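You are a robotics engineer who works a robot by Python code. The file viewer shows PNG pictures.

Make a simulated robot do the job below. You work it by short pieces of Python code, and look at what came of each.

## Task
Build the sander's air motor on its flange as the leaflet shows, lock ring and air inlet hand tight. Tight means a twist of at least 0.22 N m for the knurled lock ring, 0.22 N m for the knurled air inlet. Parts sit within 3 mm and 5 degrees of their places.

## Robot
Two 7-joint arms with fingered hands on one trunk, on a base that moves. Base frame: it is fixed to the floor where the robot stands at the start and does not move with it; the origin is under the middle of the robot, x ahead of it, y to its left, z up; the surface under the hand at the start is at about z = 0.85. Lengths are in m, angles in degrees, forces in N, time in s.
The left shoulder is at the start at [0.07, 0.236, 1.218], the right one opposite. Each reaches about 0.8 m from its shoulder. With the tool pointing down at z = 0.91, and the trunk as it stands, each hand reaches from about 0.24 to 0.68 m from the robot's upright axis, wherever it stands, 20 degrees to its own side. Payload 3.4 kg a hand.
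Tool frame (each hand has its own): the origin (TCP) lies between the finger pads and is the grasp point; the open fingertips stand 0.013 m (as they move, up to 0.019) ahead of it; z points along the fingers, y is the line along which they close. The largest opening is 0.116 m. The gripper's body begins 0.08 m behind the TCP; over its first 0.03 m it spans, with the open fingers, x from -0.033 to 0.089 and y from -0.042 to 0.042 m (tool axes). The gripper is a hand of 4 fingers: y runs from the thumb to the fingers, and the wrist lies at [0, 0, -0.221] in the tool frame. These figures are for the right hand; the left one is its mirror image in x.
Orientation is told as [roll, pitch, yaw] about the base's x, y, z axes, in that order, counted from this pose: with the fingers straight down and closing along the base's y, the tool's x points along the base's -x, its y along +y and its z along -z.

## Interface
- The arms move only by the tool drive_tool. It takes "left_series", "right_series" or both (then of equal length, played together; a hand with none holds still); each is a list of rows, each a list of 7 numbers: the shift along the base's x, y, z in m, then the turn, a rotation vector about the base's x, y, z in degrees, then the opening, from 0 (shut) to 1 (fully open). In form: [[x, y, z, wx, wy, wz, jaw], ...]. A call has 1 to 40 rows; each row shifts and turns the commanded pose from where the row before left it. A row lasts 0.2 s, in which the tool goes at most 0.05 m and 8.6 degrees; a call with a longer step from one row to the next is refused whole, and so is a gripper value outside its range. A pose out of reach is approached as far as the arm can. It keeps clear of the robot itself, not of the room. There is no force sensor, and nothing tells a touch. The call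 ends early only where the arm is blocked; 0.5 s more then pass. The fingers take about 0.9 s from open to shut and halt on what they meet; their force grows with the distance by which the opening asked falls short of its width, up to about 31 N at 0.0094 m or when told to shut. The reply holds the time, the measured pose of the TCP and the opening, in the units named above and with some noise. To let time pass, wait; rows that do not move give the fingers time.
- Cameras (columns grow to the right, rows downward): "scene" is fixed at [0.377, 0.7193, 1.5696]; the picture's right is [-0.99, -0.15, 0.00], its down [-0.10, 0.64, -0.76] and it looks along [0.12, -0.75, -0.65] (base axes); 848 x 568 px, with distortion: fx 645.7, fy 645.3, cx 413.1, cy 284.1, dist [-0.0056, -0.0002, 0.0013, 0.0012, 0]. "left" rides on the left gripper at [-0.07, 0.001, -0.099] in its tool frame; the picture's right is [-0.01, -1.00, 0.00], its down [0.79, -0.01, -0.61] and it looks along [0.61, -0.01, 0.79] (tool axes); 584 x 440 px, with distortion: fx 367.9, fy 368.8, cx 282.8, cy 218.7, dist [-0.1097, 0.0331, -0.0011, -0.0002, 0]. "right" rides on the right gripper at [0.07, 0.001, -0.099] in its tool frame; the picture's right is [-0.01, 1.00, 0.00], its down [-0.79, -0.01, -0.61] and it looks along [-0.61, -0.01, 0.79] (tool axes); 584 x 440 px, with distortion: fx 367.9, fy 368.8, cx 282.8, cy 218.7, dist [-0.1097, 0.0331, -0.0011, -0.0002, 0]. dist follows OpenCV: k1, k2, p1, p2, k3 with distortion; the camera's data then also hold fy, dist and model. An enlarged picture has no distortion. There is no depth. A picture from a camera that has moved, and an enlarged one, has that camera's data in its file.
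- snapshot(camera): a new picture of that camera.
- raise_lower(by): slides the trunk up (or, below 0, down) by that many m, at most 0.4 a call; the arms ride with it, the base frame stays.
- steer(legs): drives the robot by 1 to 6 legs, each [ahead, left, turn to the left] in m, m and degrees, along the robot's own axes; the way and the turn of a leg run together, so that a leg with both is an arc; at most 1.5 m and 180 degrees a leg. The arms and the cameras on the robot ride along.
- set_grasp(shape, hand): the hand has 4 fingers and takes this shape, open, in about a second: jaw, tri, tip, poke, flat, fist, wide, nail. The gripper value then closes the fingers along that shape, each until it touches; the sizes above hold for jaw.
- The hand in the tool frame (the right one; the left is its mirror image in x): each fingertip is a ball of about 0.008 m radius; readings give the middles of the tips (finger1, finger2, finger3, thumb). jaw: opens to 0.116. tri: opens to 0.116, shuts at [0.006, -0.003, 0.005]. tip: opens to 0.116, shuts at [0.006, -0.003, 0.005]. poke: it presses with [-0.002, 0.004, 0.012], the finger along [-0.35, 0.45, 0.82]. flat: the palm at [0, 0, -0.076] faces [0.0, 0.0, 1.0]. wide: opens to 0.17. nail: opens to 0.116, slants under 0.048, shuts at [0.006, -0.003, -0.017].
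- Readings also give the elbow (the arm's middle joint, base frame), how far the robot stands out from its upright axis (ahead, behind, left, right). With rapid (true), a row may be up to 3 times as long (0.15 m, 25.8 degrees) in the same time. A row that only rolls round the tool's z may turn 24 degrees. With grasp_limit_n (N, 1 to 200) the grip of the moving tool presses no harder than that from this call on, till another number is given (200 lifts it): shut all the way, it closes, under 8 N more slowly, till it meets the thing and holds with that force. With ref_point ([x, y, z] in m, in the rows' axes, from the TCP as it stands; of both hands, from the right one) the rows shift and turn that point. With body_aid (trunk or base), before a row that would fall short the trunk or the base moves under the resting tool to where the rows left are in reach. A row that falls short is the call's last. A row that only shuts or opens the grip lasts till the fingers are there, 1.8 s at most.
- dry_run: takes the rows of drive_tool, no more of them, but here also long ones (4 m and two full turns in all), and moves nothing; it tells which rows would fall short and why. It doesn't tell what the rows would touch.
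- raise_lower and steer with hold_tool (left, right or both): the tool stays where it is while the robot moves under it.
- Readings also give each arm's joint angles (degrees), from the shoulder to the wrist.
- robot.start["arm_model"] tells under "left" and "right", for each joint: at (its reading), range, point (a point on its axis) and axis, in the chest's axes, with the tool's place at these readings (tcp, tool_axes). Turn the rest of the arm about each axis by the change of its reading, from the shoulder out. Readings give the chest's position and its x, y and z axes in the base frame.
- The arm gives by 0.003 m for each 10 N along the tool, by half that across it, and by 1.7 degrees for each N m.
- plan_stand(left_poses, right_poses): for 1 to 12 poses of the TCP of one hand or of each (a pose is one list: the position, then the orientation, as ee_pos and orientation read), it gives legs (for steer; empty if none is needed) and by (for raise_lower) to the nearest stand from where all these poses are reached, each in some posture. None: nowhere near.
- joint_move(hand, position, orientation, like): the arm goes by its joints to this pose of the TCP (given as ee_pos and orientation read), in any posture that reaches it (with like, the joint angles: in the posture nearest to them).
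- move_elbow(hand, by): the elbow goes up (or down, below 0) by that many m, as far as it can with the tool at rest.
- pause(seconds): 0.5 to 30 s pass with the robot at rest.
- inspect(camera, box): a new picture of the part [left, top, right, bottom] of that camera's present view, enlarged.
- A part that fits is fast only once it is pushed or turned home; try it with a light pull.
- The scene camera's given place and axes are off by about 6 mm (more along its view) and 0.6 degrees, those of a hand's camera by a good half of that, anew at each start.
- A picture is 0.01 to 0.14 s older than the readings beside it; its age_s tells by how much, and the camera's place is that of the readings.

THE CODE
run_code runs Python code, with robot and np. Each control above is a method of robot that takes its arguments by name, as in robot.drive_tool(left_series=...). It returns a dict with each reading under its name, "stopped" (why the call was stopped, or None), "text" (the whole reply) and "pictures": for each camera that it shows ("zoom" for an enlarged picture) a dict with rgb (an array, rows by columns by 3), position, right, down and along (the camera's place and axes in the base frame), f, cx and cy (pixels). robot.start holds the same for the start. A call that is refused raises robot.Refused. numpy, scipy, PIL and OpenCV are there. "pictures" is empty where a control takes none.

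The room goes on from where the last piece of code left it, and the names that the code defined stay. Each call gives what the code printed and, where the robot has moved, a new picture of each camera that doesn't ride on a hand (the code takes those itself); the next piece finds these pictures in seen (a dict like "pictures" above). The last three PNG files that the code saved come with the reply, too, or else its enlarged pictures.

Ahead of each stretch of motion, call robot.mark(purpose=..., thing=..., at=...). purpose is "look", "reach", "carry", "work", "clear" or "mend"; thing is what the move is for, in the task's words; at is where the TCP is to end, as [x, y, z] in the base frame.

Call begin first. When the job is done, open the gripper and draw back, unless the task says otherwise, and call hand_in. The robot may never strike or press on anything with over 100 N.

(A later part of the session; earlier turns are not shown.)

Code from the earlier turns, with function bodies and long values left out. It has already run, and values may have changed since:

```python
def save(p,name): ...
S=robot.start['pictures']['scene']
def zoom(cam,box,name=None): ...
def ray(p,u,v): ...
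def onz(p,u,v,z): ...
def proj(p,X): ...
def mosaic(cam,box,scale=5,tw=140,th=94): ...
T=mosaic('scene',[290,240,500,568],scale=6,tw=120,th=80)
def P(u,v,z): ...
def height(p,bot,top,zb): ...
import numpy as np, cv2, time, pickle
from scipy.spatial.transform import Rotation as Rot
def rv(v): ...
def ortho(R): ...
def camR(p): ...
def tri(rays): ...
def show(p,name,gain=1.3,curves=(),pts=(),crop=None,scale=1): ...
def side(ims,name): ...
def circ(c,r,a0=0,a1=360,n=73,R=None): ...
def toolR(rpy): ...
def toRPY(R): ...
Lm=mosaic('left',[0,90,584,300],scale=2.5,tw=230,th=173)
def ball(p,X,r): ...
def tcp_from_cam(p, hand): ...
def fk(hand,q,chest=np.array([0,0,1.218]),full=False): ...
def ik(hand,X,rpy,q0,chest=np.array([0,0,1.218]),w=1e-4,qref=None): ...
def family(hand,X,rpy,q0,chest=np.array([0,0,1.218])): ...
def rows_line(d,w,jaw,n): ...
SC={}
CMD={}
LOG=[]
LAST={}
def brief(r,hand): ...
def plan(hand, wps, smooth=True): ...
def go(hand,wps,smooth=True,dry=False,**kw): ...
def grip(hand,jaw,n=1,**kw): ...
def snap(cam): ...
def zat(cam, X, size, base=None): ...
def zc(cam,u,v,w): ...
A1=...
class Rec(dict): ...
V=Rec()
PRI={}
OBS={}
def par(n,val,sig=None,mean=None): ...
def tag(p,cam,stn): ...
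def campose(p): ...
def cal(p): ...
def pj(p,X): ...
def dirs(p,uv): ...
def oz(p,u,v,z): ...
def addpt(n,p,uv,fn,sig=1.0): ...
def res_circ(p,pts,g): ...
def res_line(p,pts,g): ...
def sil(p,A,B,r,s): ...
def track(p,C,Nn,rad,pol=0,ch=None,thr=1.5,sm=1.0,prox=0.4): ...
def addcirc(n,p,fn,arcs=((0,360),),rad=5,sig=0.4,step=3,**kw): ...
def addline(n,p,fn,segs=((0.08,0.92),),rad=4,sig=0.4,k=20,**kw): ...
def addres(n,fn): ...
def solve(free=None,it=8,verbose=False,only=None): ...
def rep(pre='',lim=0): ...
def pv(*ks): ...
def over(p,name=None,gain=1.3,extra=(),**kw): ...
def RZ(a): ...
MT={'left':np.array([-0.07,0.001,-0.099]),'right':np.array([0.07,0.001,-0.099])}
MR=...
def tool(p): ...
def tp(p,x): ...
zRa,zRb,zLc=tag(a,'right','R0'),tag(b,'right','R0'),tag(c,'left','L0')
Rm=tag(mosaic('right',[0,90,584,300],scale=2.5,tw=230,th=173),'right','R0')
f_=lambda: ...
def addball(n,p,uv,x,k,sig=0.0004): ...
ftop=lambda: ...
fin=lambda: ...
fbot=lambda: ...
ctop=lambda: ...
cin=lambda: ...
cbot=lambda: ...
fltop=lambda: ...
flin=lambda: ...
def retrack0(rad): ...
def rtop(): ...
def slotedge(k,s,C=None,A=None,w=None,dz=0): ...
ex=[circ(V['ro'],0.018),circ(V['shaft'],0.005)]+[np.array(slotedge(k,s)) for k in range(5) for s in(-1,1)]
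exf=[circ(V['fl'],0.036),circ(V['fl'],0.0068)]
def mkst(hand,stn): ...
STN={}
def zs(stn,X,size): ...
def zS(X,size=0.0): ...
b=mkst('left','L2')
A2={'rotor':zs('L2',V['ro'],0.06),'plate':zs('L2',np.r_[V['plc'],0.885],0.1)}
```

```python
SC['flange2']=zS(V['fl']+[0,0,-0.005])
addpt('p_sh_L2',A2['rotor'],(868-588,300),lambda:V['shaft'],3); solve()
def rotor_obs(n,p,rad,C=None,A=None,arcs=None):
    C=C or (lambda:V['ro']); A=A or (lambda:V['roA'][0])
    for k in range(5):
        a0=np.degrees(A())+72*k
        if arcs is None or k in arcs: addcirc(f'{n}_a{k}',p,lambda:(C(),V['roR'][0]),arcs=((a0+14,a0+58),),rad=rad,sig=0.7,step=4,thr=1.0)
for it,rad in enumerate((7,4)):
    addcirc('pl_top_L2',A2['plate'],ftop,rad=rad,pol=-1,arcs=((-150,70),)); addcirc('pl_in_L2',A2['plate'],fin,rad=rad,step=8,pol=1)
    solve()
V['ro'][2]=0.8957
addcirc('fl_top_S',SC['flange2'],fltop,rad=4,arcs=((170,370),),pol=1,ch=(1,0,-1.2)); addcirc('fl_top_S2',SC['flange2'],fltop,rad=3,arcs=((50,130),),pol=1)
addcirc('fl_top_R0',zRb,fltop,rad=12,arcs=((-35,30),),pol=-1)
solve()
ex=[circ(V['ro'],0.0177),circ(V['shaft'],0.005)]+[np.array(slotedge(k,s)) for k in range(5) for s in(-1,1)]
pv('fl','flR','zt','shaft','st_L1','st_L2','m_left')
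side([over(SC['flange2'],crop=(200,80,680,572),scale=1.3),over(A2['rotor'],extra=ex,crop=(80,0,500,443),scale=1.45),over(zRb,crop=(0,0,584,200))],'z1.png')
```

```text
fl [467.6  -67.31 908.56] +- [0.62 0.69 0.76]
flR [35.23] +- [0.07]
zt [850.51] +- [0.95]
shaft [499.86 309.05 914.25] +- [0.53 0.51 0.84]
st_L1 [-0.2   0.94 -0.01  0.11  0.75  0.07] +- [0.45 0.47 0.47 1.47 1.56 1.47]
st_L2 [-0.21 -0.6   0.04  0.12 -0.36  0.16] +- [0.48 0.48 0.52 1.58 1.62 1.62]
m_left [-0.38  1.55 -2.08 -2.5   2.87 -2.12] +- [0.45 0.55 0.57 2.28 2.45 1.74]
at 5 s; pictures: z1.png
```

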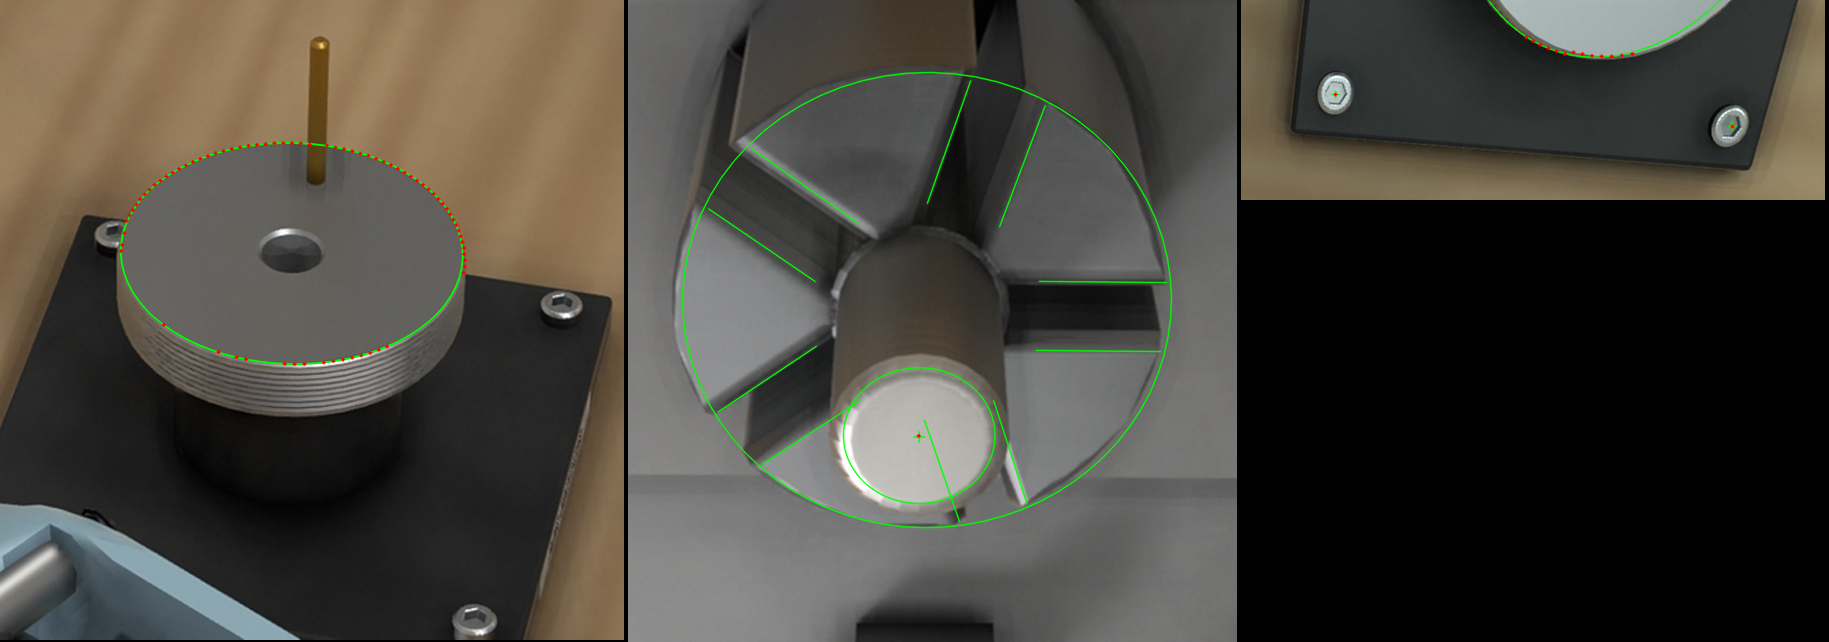

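```python
r=go('left',[([0.4999,0.3092,0.889],-5,0.30,0.018)])
r=grip('left',0.0,grasp_limit_n=20)
b=mkst('left','L3'); print(tool(b)[0],toRPY(tool(b)[1]))
A3={'rotor':zs('L3',V['ro']+[0,0,-0.003],0.075),'plate':zs('L3',np.r_[V['plc'],0.885],0.1)}
s3=zS(V['ro'])
side([show(b,None,1),over(A3['rotor'],extra=ex),over(s3,crop=(200,50,700,500))],'z1.png')
```

```text
t 6.7 stop None left pos [0.4992, 0.3106, 0.8876] ori [-0.1, 0.1, -5.1] gap 0.0342 q [73.1, 57.6, -86.3, 90.8, -99.2, 79.6, -61.3]
   cmd [0.4999 0.3092 0.889 ] [ 0.  0. -5.] 0.3 meas-cmd mm [-0.7  1.4 -1.4] tips [[-0.0187, 0.0269, 0.0037], [0.0188, 0.0266, 0.0048], [0.0192, -0.0256, 0.0057], [-0.0188, -0.0266, 0.0045]]
t 8.3 stop None left pos [0.4988, 0.3106, 0.8874] ori [-0.1, 0.1, -5.0] gap 0.0135 q [73.0, 57.6, -86.3, 90.9, -99.3, 79.5, -61.2]
   cmd [0.4999 0.3092 0.889 ] [ 0.  0. -5.] 0.0 meas-cmd mm [-1.1  1.4 -1.6] tips [[-0.0189, 0.0125, 0.0036], [0.019, 0.0153, 0.0033], [0.0187, -0.0137, 0.0037], [-0.0201, -0.0112, 0.0028]]
[0.5011 0.3106 0.8871] [-0.0969  0.0537 -5.1278]
at 8 s; pictures: scene, z1.png
```

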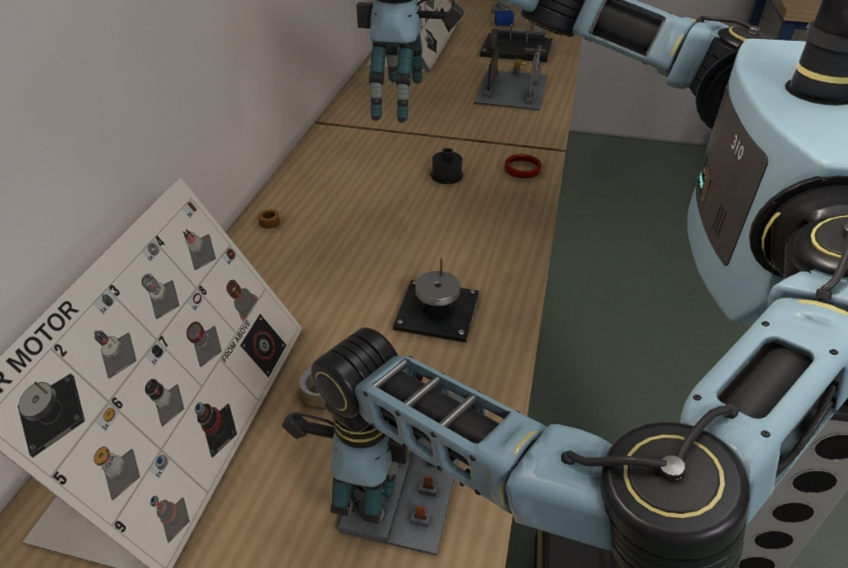

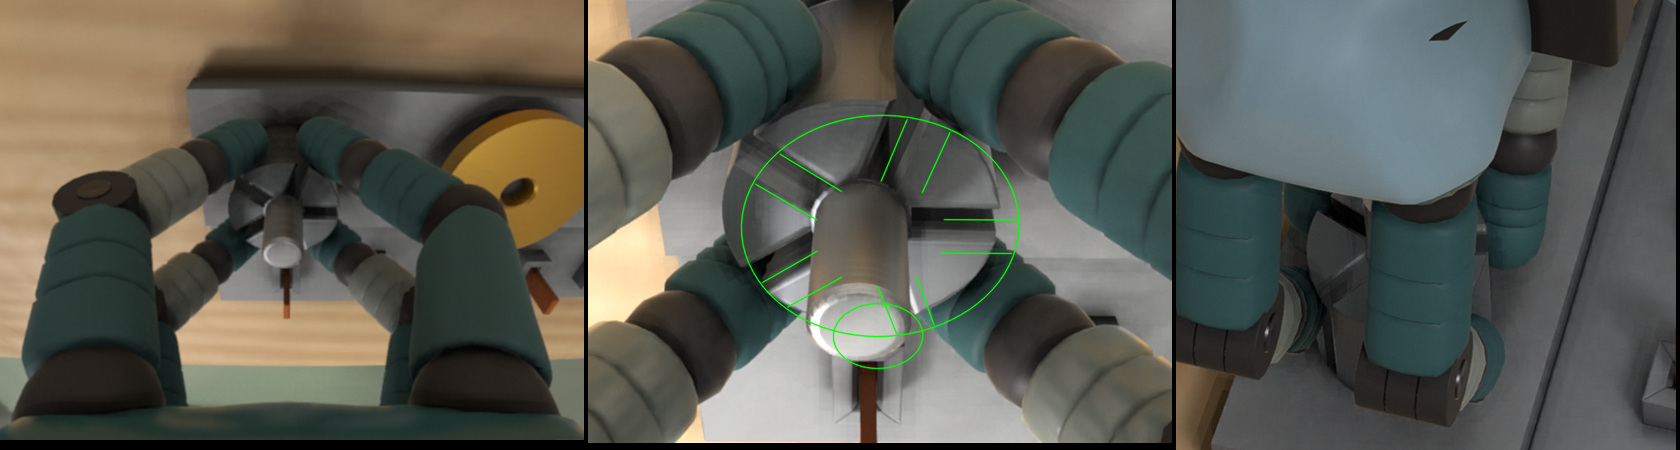

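```python
for k in list(V):
    if k.startswith('st_'): PRI[k]=(np.zeros(6),np.array([.0012]*3+[np.radians(.1)]*3))
A3['c']=zs('L3',V['tc3'],0.05); A2c=None
side([over(A3['plate'],extra=[circ(*ftop()),circ(*fin())]),over(A3['c'],extra=[circ(V['tc3'],0.0005)])],'z1.png')
print(STN['L3']['base']['position'],A3['plate']['position'])
for l in LOG: print(l['time'],l['left_ee_pos'],l['right_ee_pos'],l['chest position'],l['robot x, y, heading'],l['trunk travel left (down, up)'])
```

```text
[0.571  0.3055 0.986 ] [0.571  0.3055 0.986 ]
3.6 [0.4897, 0.2987, 1.0385] [0.5462, -0.1664, 1.1841] [0.0046, 0.0011, 1.226] [0.0003, -0.0028, -0.0] [-0.725, 0.215]
5.1 [0.4988, 0.3082, 0.9449] [0.5462, -0.1664, 1.1841] [0.0036, 0.0013, 1.2199] [0.0003, -0.0028, -0.0] [-0.725, 0.215]
6.7 [0.4992, 0.3106, 0.8876] [0.545, -0.1648, 1.1843] [0.004, 0.0003, 1.2197] [0.0003, -0.0028, -0.0] [-0.725, 0.215]
8.3 [0.4988, 0.3106, 0.8874] [0.5446, -0.1647, 1.1847] [0.0037, 0.0003, 1.2197] [0.0003, -0.0028, -0.0] [-0.725, 0.215]
at 8 s; pictures: z1.png
```

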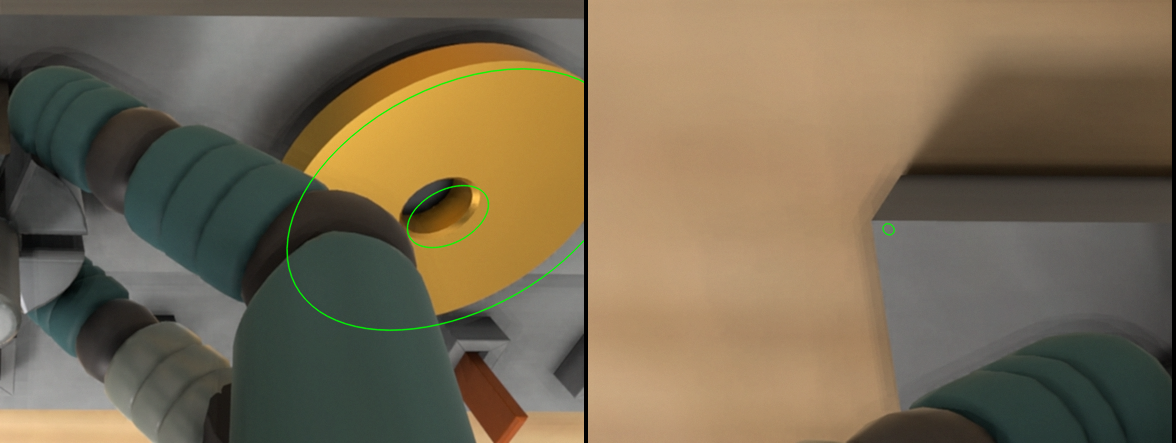

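```python
a2=zoom('right',[486,55,584,129]); print(a2['position'],a2['right'],a2['down'],a2['f'],a2['cx'],a2['cy'])
g=lambda p:cv2.cvtColor(p['rgb'],cv2.COLOR_RGB2GRAY).astype(np.float32)
print('right shift px',cv2.phaseCorrelate(g(zRa),g(a2),cv2.createHanningWindow((584,443),cv2.CV_32F)))
addpt('p_tc3_L3',A3['c'],(873-588,220),lambda:V['tc3'],2); addpt('p_plc_L3',A3['plate'],(440,206),lambda:np.r_[V['plc'],V['plh'][2]],3); solve()
for rad in(5,3):
    addcirc('pl_top_L3',A3['plate'],ftop,rad=rad,pol=-1,arcs=((-50,55),(130,190))); addcirc('pl_in_L3',A3['plate'],fin,rad=rad,step=8,pol=1,arcs=((-200,40),)); 
    addcirc('pl_bot_L3',A3['plate'],fbot,rad=rad,pol=-1,arcs=((-10,60),),ch=(1,0,-1)); solve()
OBS.pop('p_plc_L3'); solve()
rep('pl',0.3); pv('st_L0','st_L1','st_L2','st_L3','m_left','zt','fl')
for s in ('L2','L3'):
    X,R=tool(STN[s]['base']); print(s,'true-cmd',(X-STN[s]['cmd'][0])*1e3,toRPY(R))
X,R=tool(A1['rotor']); print('L1',(X-[0.49,0.3,1.04])*1e3,toRPY(R))
side([over(A3['plate']),over(A3['rotor'],extra=ex)],'z1.png')
```

```text
[ 0.4747 -0.165   1.2842] [ 0.0097  0.9999 -0.0011] [ 0.7951 -0.007   0.6065] 1866.4 -1071.6 904.1
right shift px ((1.0150220811246413, -0.046720117456715116), 0.8262486650820131)

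st_L0 [ 0.56 -0.15 -0.23 -0.37 -0.45  0.23] +- [0.75 0.89 1.03 1.54 1.6  1.67]
st_L1 [-0.08  1.27 -0.43 -0.    0.59  0.44] +- [0.62 0.65 0.64 1.48 1.57 1.4 ]
st_L2 [-0.09 -0.3  -0.48  0.36 -0.48  0.25] +- [0.62 0.63 0.68 1.59 1.62 1.63]
st_L3 [-0.65 -0.68  0.98 -0.41  0.32 -0.59] +- [0.64 0.65 0.72 1.61 1.63 1.57]
m_left [-0.32  1.43 -2.18 -2.99  2.57 -1.78] +- [0.43 0.53 0.6  2.06 2.3  1.75]
zt [850.21] +- [1.05]
fl [467.61 -66.97 908.34] +- [0.8  0.93 0.91]
L2 true-cmd [ 0.1438 -0.1204 -0.5156] [-0.1138  0.1083 -5.0616]
L3 true-cmd [ 0.5286  0.7235 -0.9492] [-0.1221  0.0698 -5.1617]
L1 [ 1.237   0.5725 -0.5304] [-0.2258  0.1122 -5.0307]
at 8 s; pictures: z1.png
```

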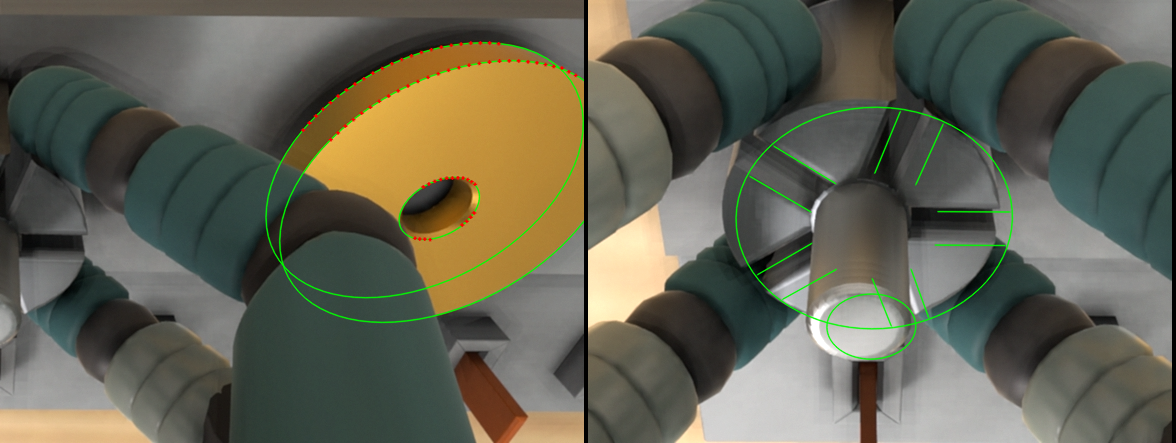

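```python
def stprior(stn,k=0.6,sig=0.0006):
    b=STN[stn]['base']; h=b['cam']; Rt=b['R']@MR[h].T; X=b['o']-Rt@MT[h]
    PRI['st_'+stn]=(np.r_[k*(STN[stn]['cmd'][0]-X),0,0,0],np.array([sig]*3+[np.radians(.08)]*3))
stprior('L2');stprior('L3')
for s in('L0','L1','R0'): PRI['st_'+s]=(np.zeros(6),np.array([.0007]*3+[np.radians(.08)]*3))
solve()
par('roC',[V['shaft'][0],V['shaft'][1],0.895]); par('shH',0.0192,0.002); par('shR',0.0058,0.001); par('roR',0.0177,0.001); par('shc',0.001,0.0005); par('sw',0.0027,0.001); par('shf',0.0047,0.001)
def rotor_fit(n,p,pose,rad,slots=True,skip=()):
    # pose() -> (centre of body top, rotation)
    o,_=campose(p); C,R=pose(); v=R.T@(o-C); az=np.degrees(np.arctan2(v[1],v[0]))
    def L(x): C,R=pose(); return C+R@np.array(x)
    for s in(-1,1):
        addline(f'{n}_sil{s}',p,lambda s=s:sil(p,L([0,0,0.002]),L([0,0,V['shH'][0]-0.002]),V['shR'][0],s),rad=rad,thr=1.0)
    addcirc(f'{n}_top',p,lambda:(L([0,0,V['shH'][0]-V['shc'][0]]),V['shR'][0],pose()[1]),arcs=((az-60,az+60),),rad=rad,step=6,thr=1.0,pol=-1)
    addcirc(f'{n}_topf',p,lambda:(L([0,0,V['shH'][0]]),V['shf'][0],pose()[1]),arcs=((az-50,az+50),),rad=min(rad,3),step=6,thr=1.0,pol=-1,sig=0.8)
    for k in range(5):
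        if k in skip: continue
        mid=(72*k+36-az+180)%360-180
        addcirc(f'{n}_a{k}',p,lambda:(L([0,0,-0.0002]),V['roR'][0],pose()[1]),arcs=((72*k+14,72*k+58),),rad=rad,sig=0.8,step=4,thr=1.0)
        if slots:
            for s in(-1,1):
                nrm=RZ(np.radians(72*k))@np.array([0,-s,0.])   # wall normal, into the slot
                if nrm@v/np.linalg.norm(v)<0.02:
                    addline(f'{n}_s{k}{s}',p,lambda k=k,s=s:[L(RZ(np.radians(72*k))@np.array([r,s*V['sw'][0],0])) for r in(0.009,0.0168)],rad=rad,sig=0.8,k=10,thr=1.0)
pose0=lambda:(V['roC'],RZ(V['roA'][0]))
for k in('p_sh_S','p_sh_L1','p_sh_L2'):
    o=OBS[k]; addpt(k,o['p'],o['pts'][0],lambda:V['roC']+[0,0,V['shH'][0]],2)
for rad in(5,3,3):
    rotor_fit('ro_S',SC['rotor'],pose0,min(rad,3),skip=(0,)); rotor_fit('ro_L1',A1['rotor'],pose0,rad); rotor_fit('ro_L2',A2['rotor'],pose0,rad); solve()
rep('ro',0.7); pv('roC','roR','shR','shH','shc','shf','sw'); print(np.degrees(V['roA']))
side([over(SC['rotor'],crop=(300,150,550,450),scale=2,gain=1.6),over(A1['rotor'],crop=(100,0,500,443),scale=1.4),over(A2['rotor'],crop=(80,0,500,443),scale=1.45)],'z1.png')
```

```text
ro_S_a4:n11 +1.00/1.00; ro_L1_sil1:n20 +0.57/0.99; ro_L1_a0:n11 +0.47/0.78; ro_L1_a1:n11 -0.06/0.91; ro_L1_s11:n10 -0.77/0.77; ro_L1_a2:n11 -0.70/0.99; ro_L1_s2-1:n10 -0.74/0.74; ro_L1_a4:n11 -0.12/0.80; ro_L2_a0:n11 +0.46/0.84; ro_L2_s01:n10 +2.62/2.62; ro_L2_a1:n11 +0.04/1.11; ro_L2_s11:n10 -1.04/1.04; ro_L2_a2:n11 -0.24/1.04; ro_L2_s3-1:n9 +0.75/0.75; ro_L2_a4:n11 -0.34/0.77; ro_L2_s41:n10 -0.39/0.76
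roC [500.09 309.11 895.29] +- [0.45 0.4  0.7 ]
roR [17.71] +- [0.04]
shR [5.99] +- [0.02]
shH [19.09] +- [0.18]
shc [0.03] +- [0.17]
shf [4.46] +- [0.06]
sw [2.62] +- [0.02]
[-95.1302]
at 8 s; pictures: z1.png
```

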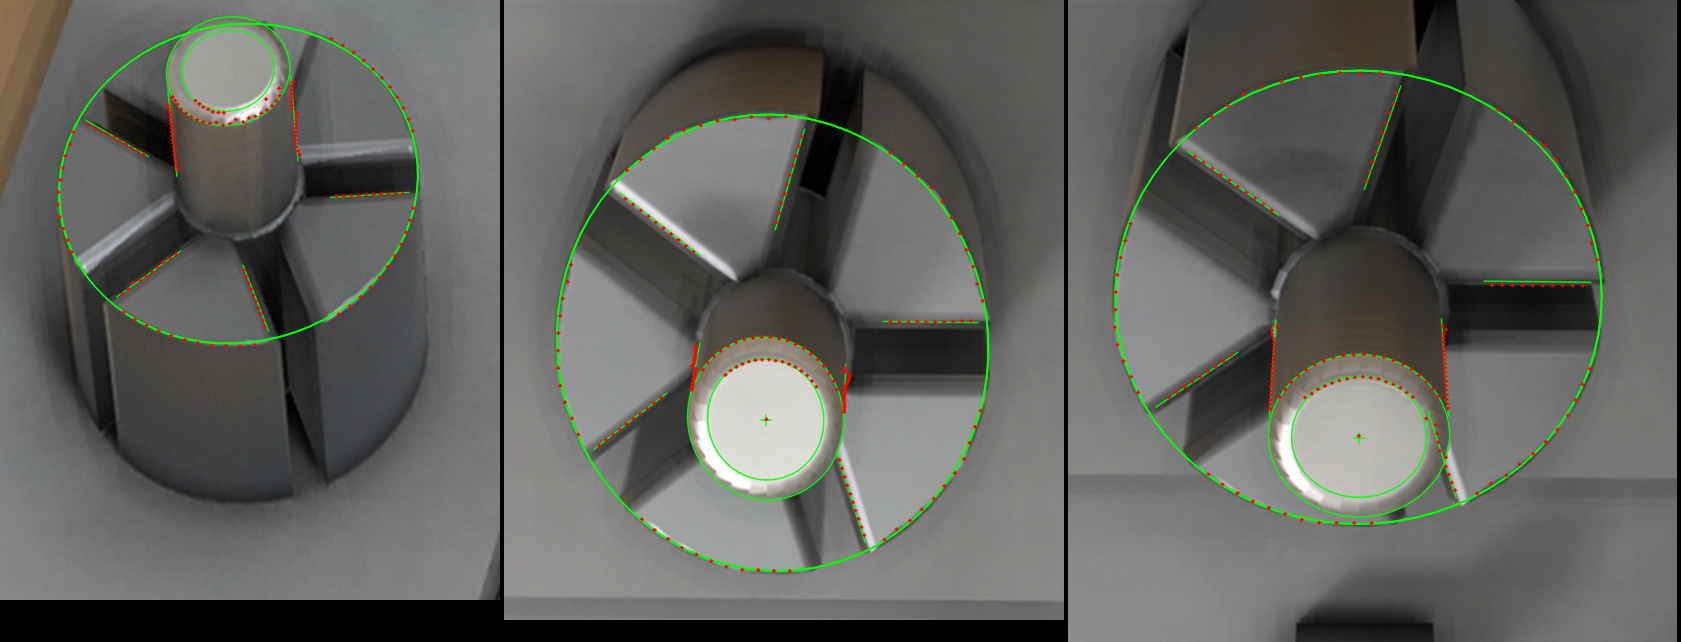

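```python
robot.mark(purpose='carry',thing='rotor',at=[0.4676,-0.067,0.932])
w=[([0.4999,0.3092,0.915],-5,0,0.012),([0.4999,0.3092,0.95],-5,0,0.025),([0.492,0.22,0.995],-5,0,0.04),([0.4676,-0.067,0.995],-5,0,0.04)]
go('left',w,dry=True)
r=go('left',w)
b=mkst('left','L4'); stprior('L4'); print(tool(b)[0],toRPY(tool(b)[1]))
A4={'rotor':zs('L4',tp(b,[0,0,-0.003]),0.075),'fl':zs('L4',V['fl']+[0.008,0,0],0.105)}
s4=zS(V['fl']+[0,0,0.035])
side([show(b,None,1),over(A4['fl'],extra=[circ(*fltop()),circ(*flin())]),over(s4,crop=(200,0,700,572),extra=[circ(*fltop())])],'z1.png')
```

```text
16 rows: every row is in reach
t 12.8 stop None left pos [0.4673, -0.0657, 0.994] ori [0.0, 0.1, -5.0] gap 0.0125 q [86.8, 1.4, -85.4, 73.9, -94.4, 93.4, -22.8]
   cmd [ 0.4676 -0.067   0.995 ] [ 0.  0. -5.] 0.0 meas-cmd mm [-0.3  1.3 -1. ] tips [[-0.0192, 0.0117, 0.0038], [0.0186, 0.0143, 0.0046], [0.0187, -0.0137, 0.0037], [-0.0202, -0.0097, 0.0028]]
[ 0.4686 -0.0639  0.9936] [-0.029   0.1983 -5.0594]
at 13 s; pictures: scene, z1.png
```

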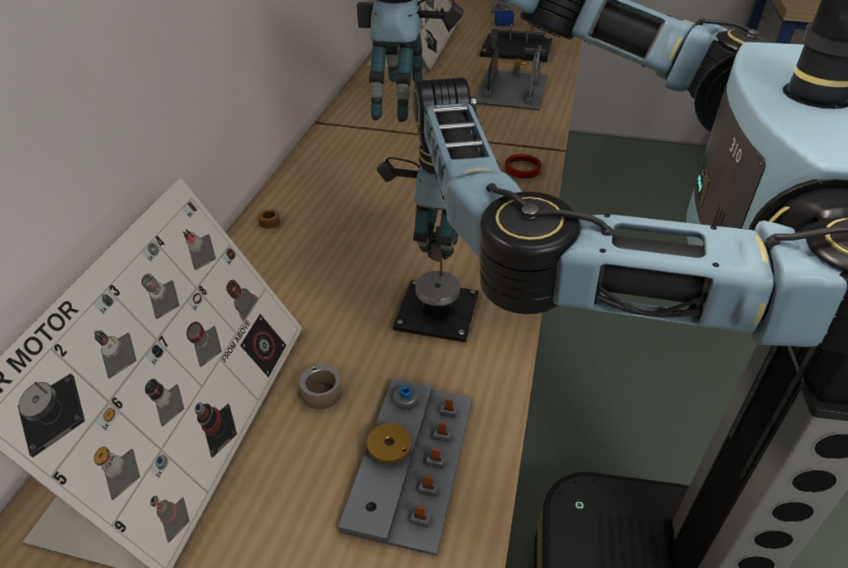

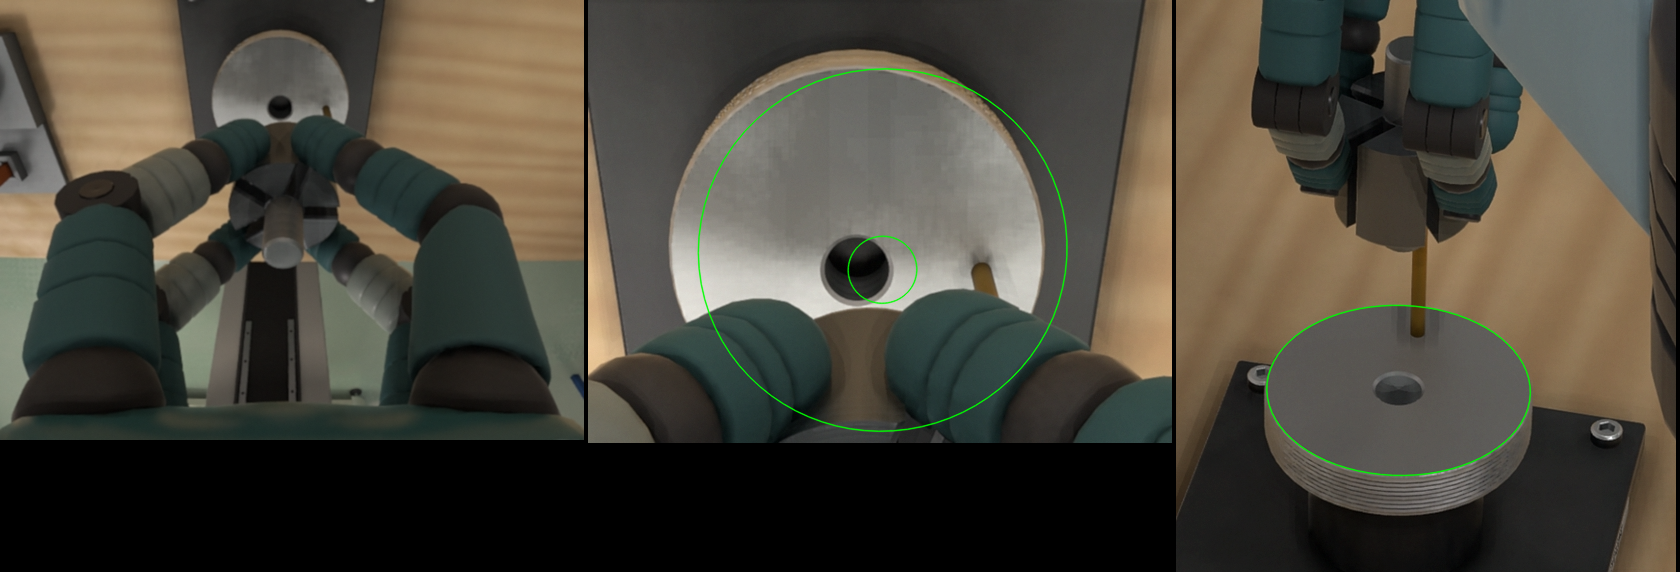

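```python
stprior('L4',0.7,0.0012)
for s in('L2','L3'): stprior(s,0.6,0.001)
for s in('L0','L1','R0'): PRI['st_'+s]=(np.zeros(6),np.array([.0012]*3+[np.radians(.08)]*3))
addpt('p_fl_L4',A4['fl'],(857-588,270),lambda:V['fl'],2); addpt('p_fl_S',T,(886,266),lambda:V['fl'],1); OBS.pop('fl_top_R0'); solve()
for rad in(6,3):
    addcirc('fl_top_L4',A4['fl'],fltop,rad=rad,arcs=((-100,-70),(60,95)),pol=-1); addcirc('fl_top_L4b',A4['fl'],fltop,rad=rad,arcs=((-65,55),),pol=1,ch=(1,0,-1.2))
    addcirc('fl_in_L4',A4['fl'],flin,rad=3,step=8,pol=1,arcs=((-180,-50),(40,180))); addcirc('fl_in_S',SC['flange2'],flin,rad=3,step=8,pol=1,arcs=((10,170),)); solve()
pv('fl','flR','flr','st_L4'); rep('fl')
X,Rt=tool(b); print(X,toRPY(Rt))
def posepar(n,C,yaw,tilt=3.0):
    par(n,np.r_[C,0,0,np.radians(yaw)],[.01,.01,.01,np.radians(tilt),np.radians(tilt),0.3])
    return lambda:(V[n][:3],rv([V[n][3],V[n][4],0])@RZ(V[n][5]))
X3,R3=tool(STN['L3']['base']); rel=R3.T@(V['roC']-X3); print('rel',rel)
pose4=posepar('ro4',X+Rt@rel,-95.1)
def rotor_ex(pose):
    C,R=pose(); return [circ(C,V['roR'][0],R=R),circ(C+R@[0,0,V['shH'][0]],V['shf'][0],R=R),circ(C+R@[0,0,-0.030],V['roR'][0],R=R),circ(C+R@[0,0,-0.042],0.005,R=R)]+[np.array([C+R@RZ(np.radians(72*k))@[r,s*V['sw'][0],0] for r in(.008,.017)]) for k in range(5) for s in(-1,1)]
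side([over(A4['fl'],gain=1,crop=(60,30,480,330),scale=1.3),over(A4['rotor'],extra=rotor_ex(pose4),crop=(100,0,480,400),scale=1.6),over(s4,crop=(330,20,540,270),scale=2.6,gain=2,extra=rotor_ex(pose4))],'z1.png')
```

```text
fl [467.95 -64.2  911.31] +- [0.71 1.08 1.08]
flR [35.13] +- [0.09]
flr [6.33] +- [0.04]
st_L4 [-1.3  -2.05  0.58  0.07  0.49  0.  ] +- [0.66 1.06 0.82 1.37 1.37 1.4 ]
fl_top_S:n61 +0.59/0.65; fl_top_S2:n15 -0.61/0.61; fl_top_L4:n21 +0.51/0.73; fl_top_L4b:n40 -0.32/0.55; fl_in_L4:n33 -0.77/0.77; fl_in_S:n20 +1.24/1.24
[ 0.4673 -0.066   0.9942] [-0.0277  0.2265 -5.0594]
rel [ 0.0001 -0.0005 -0.0071]
at 13 s; pictures: z1.png
```

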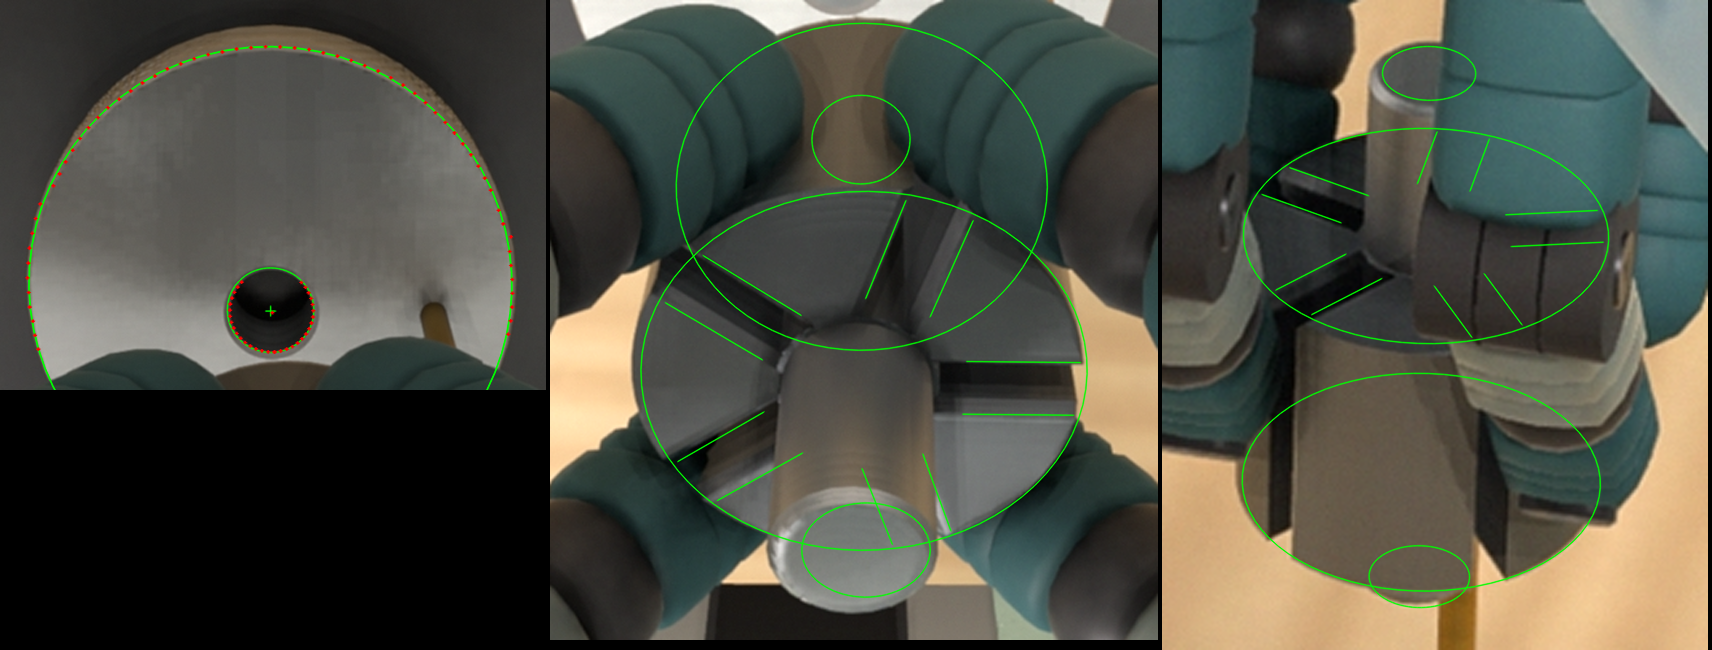

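```python
par('flb',0.0062,0.001); par('flr',0.007,0.001)
addcirc('fl_in_L4',A4['fl'],lambda:(V['fl']-[0,0,0.0008],V['flb'][0]),rad=2,step=8,pol=1,arcs=((-180,180),)); addcirc('fl_in_S',SC['flange2'],flin,rad=2,step=8,pol=1,arcs=((10,170),)); OBS.pop('p_fl_L4'); solve()
par('roH',0.030,0.001)
def Lp(pose,x): C,R=pose(); return C+R@np.array(x,float)
V['ro4'][1]+=0.0006; V['ro4'][0]+=0.0005; V['ro4'][3]=-0.012
for rad in(6,4,3):
    rotor_fit('r4_L',A4['rotor'],pose4,rad)
    addcirc('r4_Lb',A4['rotor'],lambda:(Lp(pose4,[0,0,-V['roH'][0]]),V['roR'][0],pose4()[1]),arcs=((75,110),),rad=rad,pol=1)
    addcirc('r4_Sb',s4,lambda:(Lp(pose4,[0,0,-V['roH'][0]]),V['roR'][0],pose4()[1]),arcs=((100,135),(152,168),(198,207),(228,255)),rad=rad,pol=1,step=2)
    addline('r4_Ss',s4,lambda:sil(s4,Lp(pose4,[0,0,0.003]),Lp(pose4,[0,0,0.017]),V['shR'][0],1),rad=rad)
    addcirc('r4_St',s4,lambda:(Lp(pose4,[0,0,-0.0002]),V['roR'][0],pose4()[1]),arcs=((160,190),),rad=rad,step=2)
    solve()
rep('r4',0.0); pv('ro4','fl','roH','flb','flr','shR','roR','st_L4'); print('lower shaft - flange',(Lp(pose4,[0,0,-0.042])-V['fl'])*1e3,np.degrees(V['ro4'][3:]))
side([over(A4['rotor'],crop=(100,0,480,400),scale=1.6),over(s4,crop=(330,20,540,270),scale=2.6,gain=2)],'z1.png')
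```

```text
r4_L_sil-1:n20 +0.55/0.55; r4_L_sil1:n20 -0.42/0.42; r4_L_top:n16 -0.14/0.16; r4_L_topf:n12 +1.40/1.77; r4_L_a0:n11 +0.57/0.57; r4_L_s01:n10 +0.60/0.60; r4_L_a1:n11 -0.18/0.21; r4_L_s11:n10 +0.38/0.38; r4_L_a2:n11 +0.18/0.18; r4_L_s2-1:n10 -0.74/0.74; r4_L_a3:n9 +0.21/0.51; r4_L_s3-1:n10 -0.49/0.54; r4_L_a4:n11 +0.20/0.28; r4_L_s41:n9 +0.22/1.36; r4_Lb:n11 +0.09/0.22; r4_Sb:n42 +0.05/0.26; r4_St:n15 +0.02/0.14
ro4 [  467.41   -65.5   1001.71   -21.58    -3.23 -1655.73] +- [0.69 0.99 0.93 2.14 2.04 3.64]
fl [467.64 -63.75 911.88] +- [0.7  1.   1.02]
roH [29.9] +- [0.12]
flb [6.13] +- [0.04]
flr [6.97] +- [0.07]
shR [5.98] +- [0.02]
roR [17.73] +- [0.04]
st_L4 [-1.79 -1.58  0.14  0.   -1.33 -0.01] +- [0.64 0.97 0.8  1.28 1.2  1.4 ]
lower shaft - flange [-0.0981 -2.6619 47.8376] [ -1.2365  -0.1848 -94.8662]
at 13 s; pictures: z1.png
```

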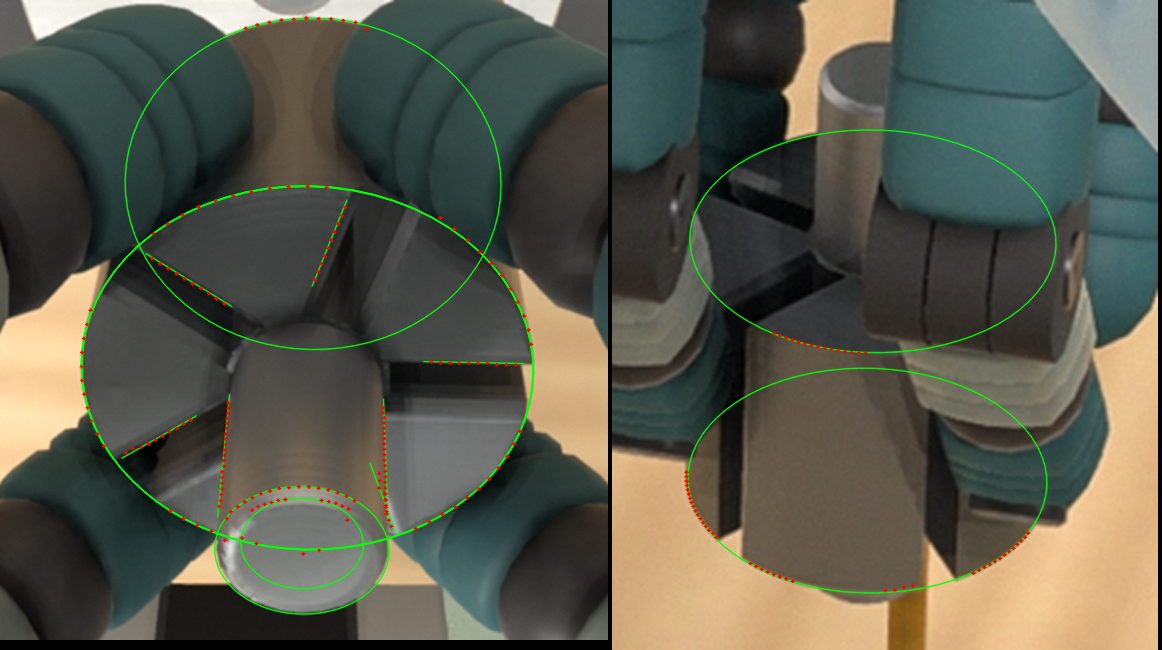

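```python
def aim(hand,stn,pose,Cd,Rd):
    # commanded pose that brings the held part from its measured pose to (Cd,Rd)
    C,R=pose(); X,Rt=tool(STN[stn]['base']); Q=Rd@R.T; Xn=np.array(Cd)+Q@(X-C); c=STN[stn]['cmd']
    rpy=toRPY(Q@toolR(c[1])); rpy[2]+=360*np.round((c[1][2]-rpy[2])/360)
    return c[0]+(Xn-X),rpy
par('pin',oz(T,905.5,210,V['fl'][2])[:2]); 
addpt('p_pin_L4',A4['fl'],(981-588,271),lambda:np.r_[V['pin'],V['fl'][2]],2)
par('pinr',0.0018,0.0005); par('pinh',0.037,0.003)
def pin_obs(n,p,rad=3,h0=0.002,h1=0.034,**kw):
    for s in(-1,1): addline(f'{n}{s}',p,lambda s=s:sil(p,np.r_[V['pin'],V['fl'][2]+h0],np.r_[V['pin'],V['fl'][2]+h1],V['pinr'][0],s),rad=rad,**kw)
pin_obs('pin_S',SC['flange2']); solve(); pin_obs('pin_S',SC['flange2']); pin_obs('pin_L4',A4['fl'],h0=0.001,h1=0.014); solve()
d=V['pin']-V['fl'][:2]; pinA=np.degrees(np.arctan2(d[1],d[0])); print('pin',V['pin'],np.linalg.norm(d),pinA,V['pinr'])
Xc,oc=aim('left','L4',pose4,V['fl']+[0,0,0.030+0.012+0.005],RZ(np.radians(pinA))); print(Xc,oc)
r=go('left',[(Xc+[0,0,0.015],oc,0,0.018),(Xc,oc,0,0.012)])
b=mkst('left','L5'); stprior('L5',0.7,0.0012)
A5={'rotor':zs('L5',tp(b,[0,0,-0.003]),0.075),'fl':zs('L5',V['fl']+[0.008,0,0],0.105)}
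s5=zS(V['fl']+[0,0,0.02])
pose5=posepar('ro5',V['fl']+[0,0,0.047],pinA)
side([over(A5['fl'],gain=1,extra=[circ(*fltop())]),over(A5['rotor'],extra=rotor_ex(pose5),crop=(100,0,480,400),scale=1.4),over(s5,crop=(280,100,580,400),scale=2,gain=1.6,extra=rotor_ex(pose5))],'z1.png')
```

```text
pin [ 0.4656 -0.0873] 0.023673814052502566 -94.93954638911278 [0.0019]
[ 0.4678 -0.0651  0.9522] [ 1.2156  0.2893 -5.0685]
t 14.4 stop None left pos [0.4677, -0.0648, 0.9533] ori [1.1, 0.3, -5.1] gap 0.0125 q [83.4, 0.8, -88.8, 72.6, -97.0, 90.1, -23.3]
   cmd [ 0.4678 -0.0651  0.9522] [ 1.2156  0.2893 -5.0685] 0.0 meas-cmd mm [-0.1  0.3  1.1] tips [[-0.0192, 0.0117, 0.0038], [0.0194, 0.0134, 0.0041], [0.0187, -0.0137, 0.0037], [-0.0203, -0.0093, 0.0036]]
at 14 s; pictures: scene, z1.png
```

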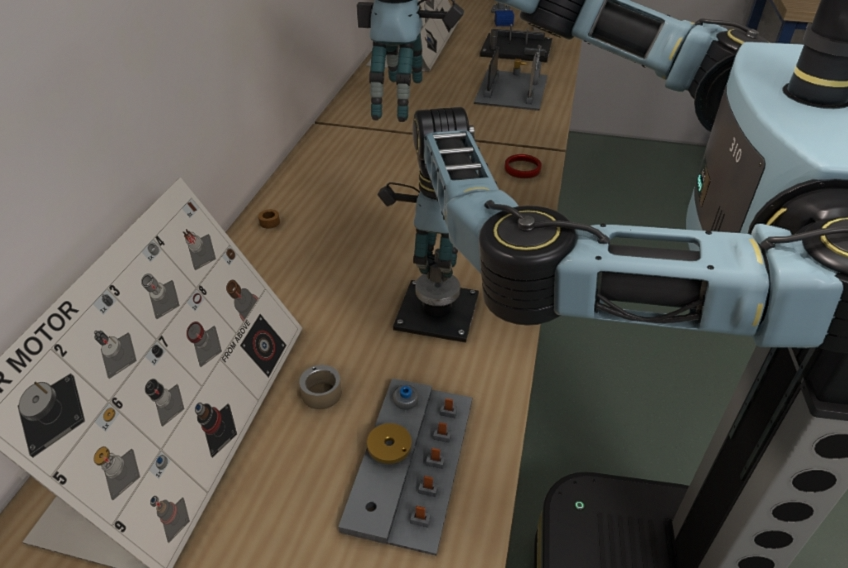

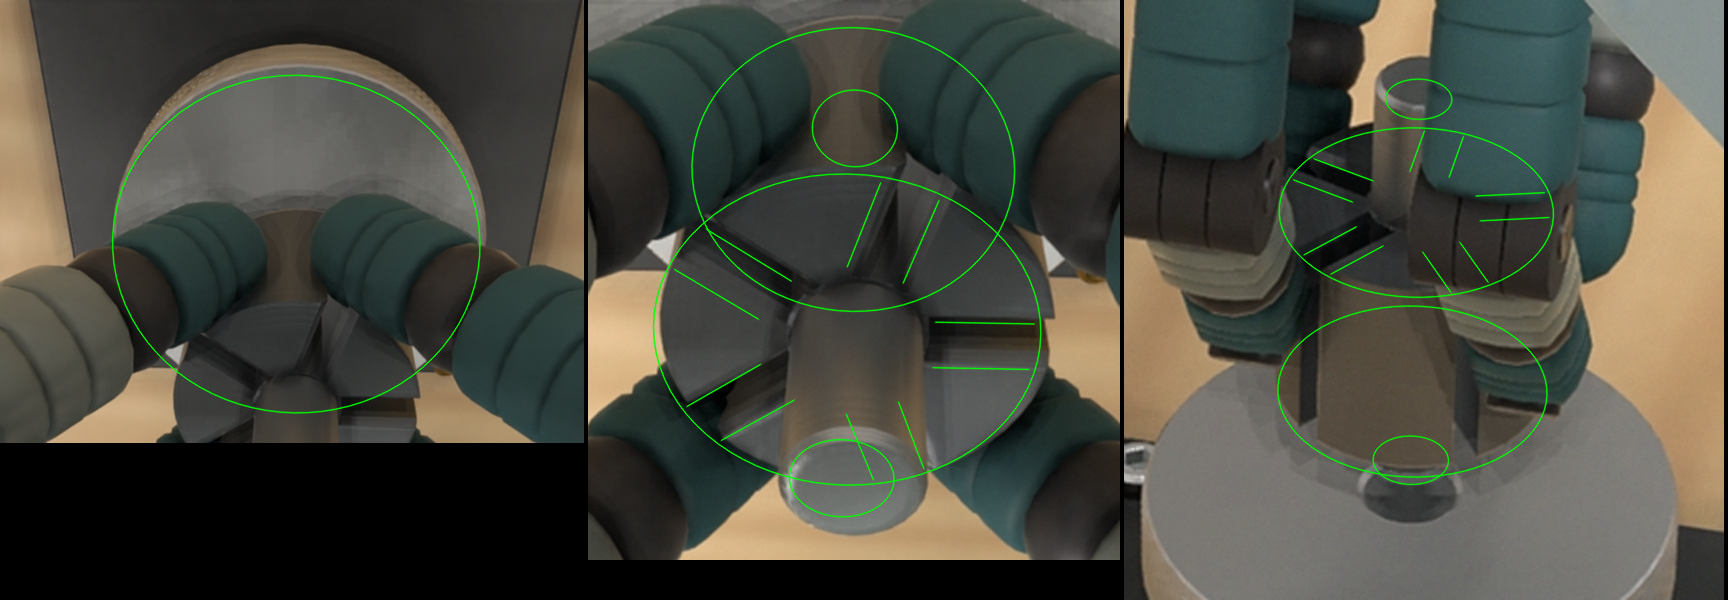

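```python
par('bsA',np.radians(-5),0.05); par('bsH',0.060,0.003); par('bsz',0.860,0.003)
def bedge(k,t0=-0.9,t1=0.9):
    R=RZ(V['bsA'][0]+k*np.pi/2); h=V['bsH'][0]; return [np.r_[V['fl'][:2],V['bsz']]+R@[h,t*h,0] for t in(t0,t1)]
def base_obs(n,p,ks,rad):
    for k,(t0,t1) in ks.items(): addline(f'{n}{k}',p,lambda k=k,t0=t0,t1=t1:bedge(k,t0,t1),rad=rad,thr=3,prox=0.1)
for rad in(10,4):
    base_obs('bs_S',SC['flange2'],{3:(-0.9,-0.45),0:(-0.9,0.2)},rad); base_obs('bs_R',zRb,{0:(-0.9,0.9),1:(-0.9,-0.3),3:(0.4,0.9)},rad)
    base_obs('bs_L4',A4['fl'],{1:(-0.3,0.3),3:(-0.2,0.6)},rad); solve()
for rad in(14,5,3):
    base_obs('bs_L5',A5['fl'],{1:(-0.5,0.2),3:(-0.2,0.6)},rad)
    addcirc('fl_top_L5',A5['fl'],fltop,rad=rad,arcs=((-65,55),),pol=1,ch=(1,0,-1.2)); solve()
rep('bs'); rep('fl'); pv('bsH','bsz','fl','st_L5','st_L4'); print(np.degrees(V['bsA']))
X4,R4=tool(STN['L4']['base']); X5,R5=tool(b); C,R=pose4(); Rn=R5@R4.T@R; Cn=X5+R5@R4.T@(C-X4)
V['ro5'][:3]=Cn; e=Rot.from_matrix(Rn@RZ(-V['ro4'][5])).as_rotvec(); V['ro5'][3:]=[e[0],e[1],V['ro4'][5]+e[2]]; print('pred',V['ro5'])
def rotor_held(n,pl,ps,pose,rad):
    rotor_fit(n+'_L',pl,pose,rad); OBS.pop(n+'_L_topf',None)
    addcirc(n+'_Lb',pl,lambda:(Lp(pose,[0,0,-V['roH'][0]]),V['roR'][0],pose()[1]),arcs=((75,110),),rad=rad)
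    addcirc(n+'_Sb',ps,lambda:(Lp(pose,[0,0,-V['roH'][0]]),V['roR'][0],pose()[1]),arcs=((100,135),(152,168),(198,207),(228,255)),rad=rad,step=2)
    addline(n+'_Ss',ps,lambda:sil(ps,Lp(pose,[0,0,0.003]),Lp(pose,[0,0,0.017]),V['shR'][0],-1),rad=rad)
    addcirc(n+'_St',ps,lambda:(Lp(pose,[0,0,-0.0002]),V['roR'][0],pose()[1]),arcs=((160,190),),rad=rad,step=2)
for rad in(7,4,3): rotor_held('r5',A5['rotor'],s5,pose5,rad); solve()
rep('r5',0.6); print('lower shaft - flange',(Lp(pose5,[0,0,-0.042])-V['fl'])*1e3,np.degrees(V['ro5'][3:]),'tool-cmd',(tool(b)[0]-STN['L5']['cmd'][0])*1e3)
side([over(A5['fl'],gain=1),over(A5['rotor'],crop=(100,0,480,400),scale=1.4),over(s5,crop=(280,100,580,400),scale=2,gain=1.6)],'z1.png')
```

```text
bs_S3:n20 +0.19/0.19; bs_S0:n20 +0.12/0.12; bs_R0:n20 -0.14/0.40; bs_R1:n17 +0.37/0.37; bs_R3:n15 +0.40/0.40; bs_L41:n16 -0.68/0.68; bs_L43:n20 -0.35/0.35; bs_L51:n20 -0.00/0.11; bs_L53:n20 -0.01/0.03
fl_top_S:n61 -0.18/0.25; fl_top_S2:n15 -0.09/0.09; fl_top_L4:n21 +0.03/0.70; fl_top_L4b:n40 +0.18/0.64; fl_in_L4:n45 +0.05/0.51; fl_in_S:n18 +0.08/0.25; fl_top_L5:n40 +0.00/0.27
bsH [59.6] +- [0.13]
bsz [859.53] +- [0.76]
fl [467.9  -64.71 910.31] +- [0.63 0.63 0.69]
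st_L5 [-1.27 -0.22  0.13 -0.08  0.01  0.25] +- [0.56 0.61 0.54 1.   1.38 1.32]
st_L4 [-1.39 -2.55  0.25  0.29 -1.14 -0.66] +- [0.56 0.61 0.55 0.92 1.19 1.33]
[-4.7574]
pred [ 0.4679 -0.0651  0.9593 -0.0018 -0.0033 -1.6565]
r5_L_a0:n11 +0.94/0.94; r5_L_a3:n9 -0.13/0.93; r5_L_s41:n7 -0.21/1.34
lower shaft - flange [ 0.0041 -0.3352  6.706 ] [ -0.2083  -0.2125 -94.7756] tool-cmd [-0.2843  0.3908  0.3854]
at 14 s; pictures: z1.png
```

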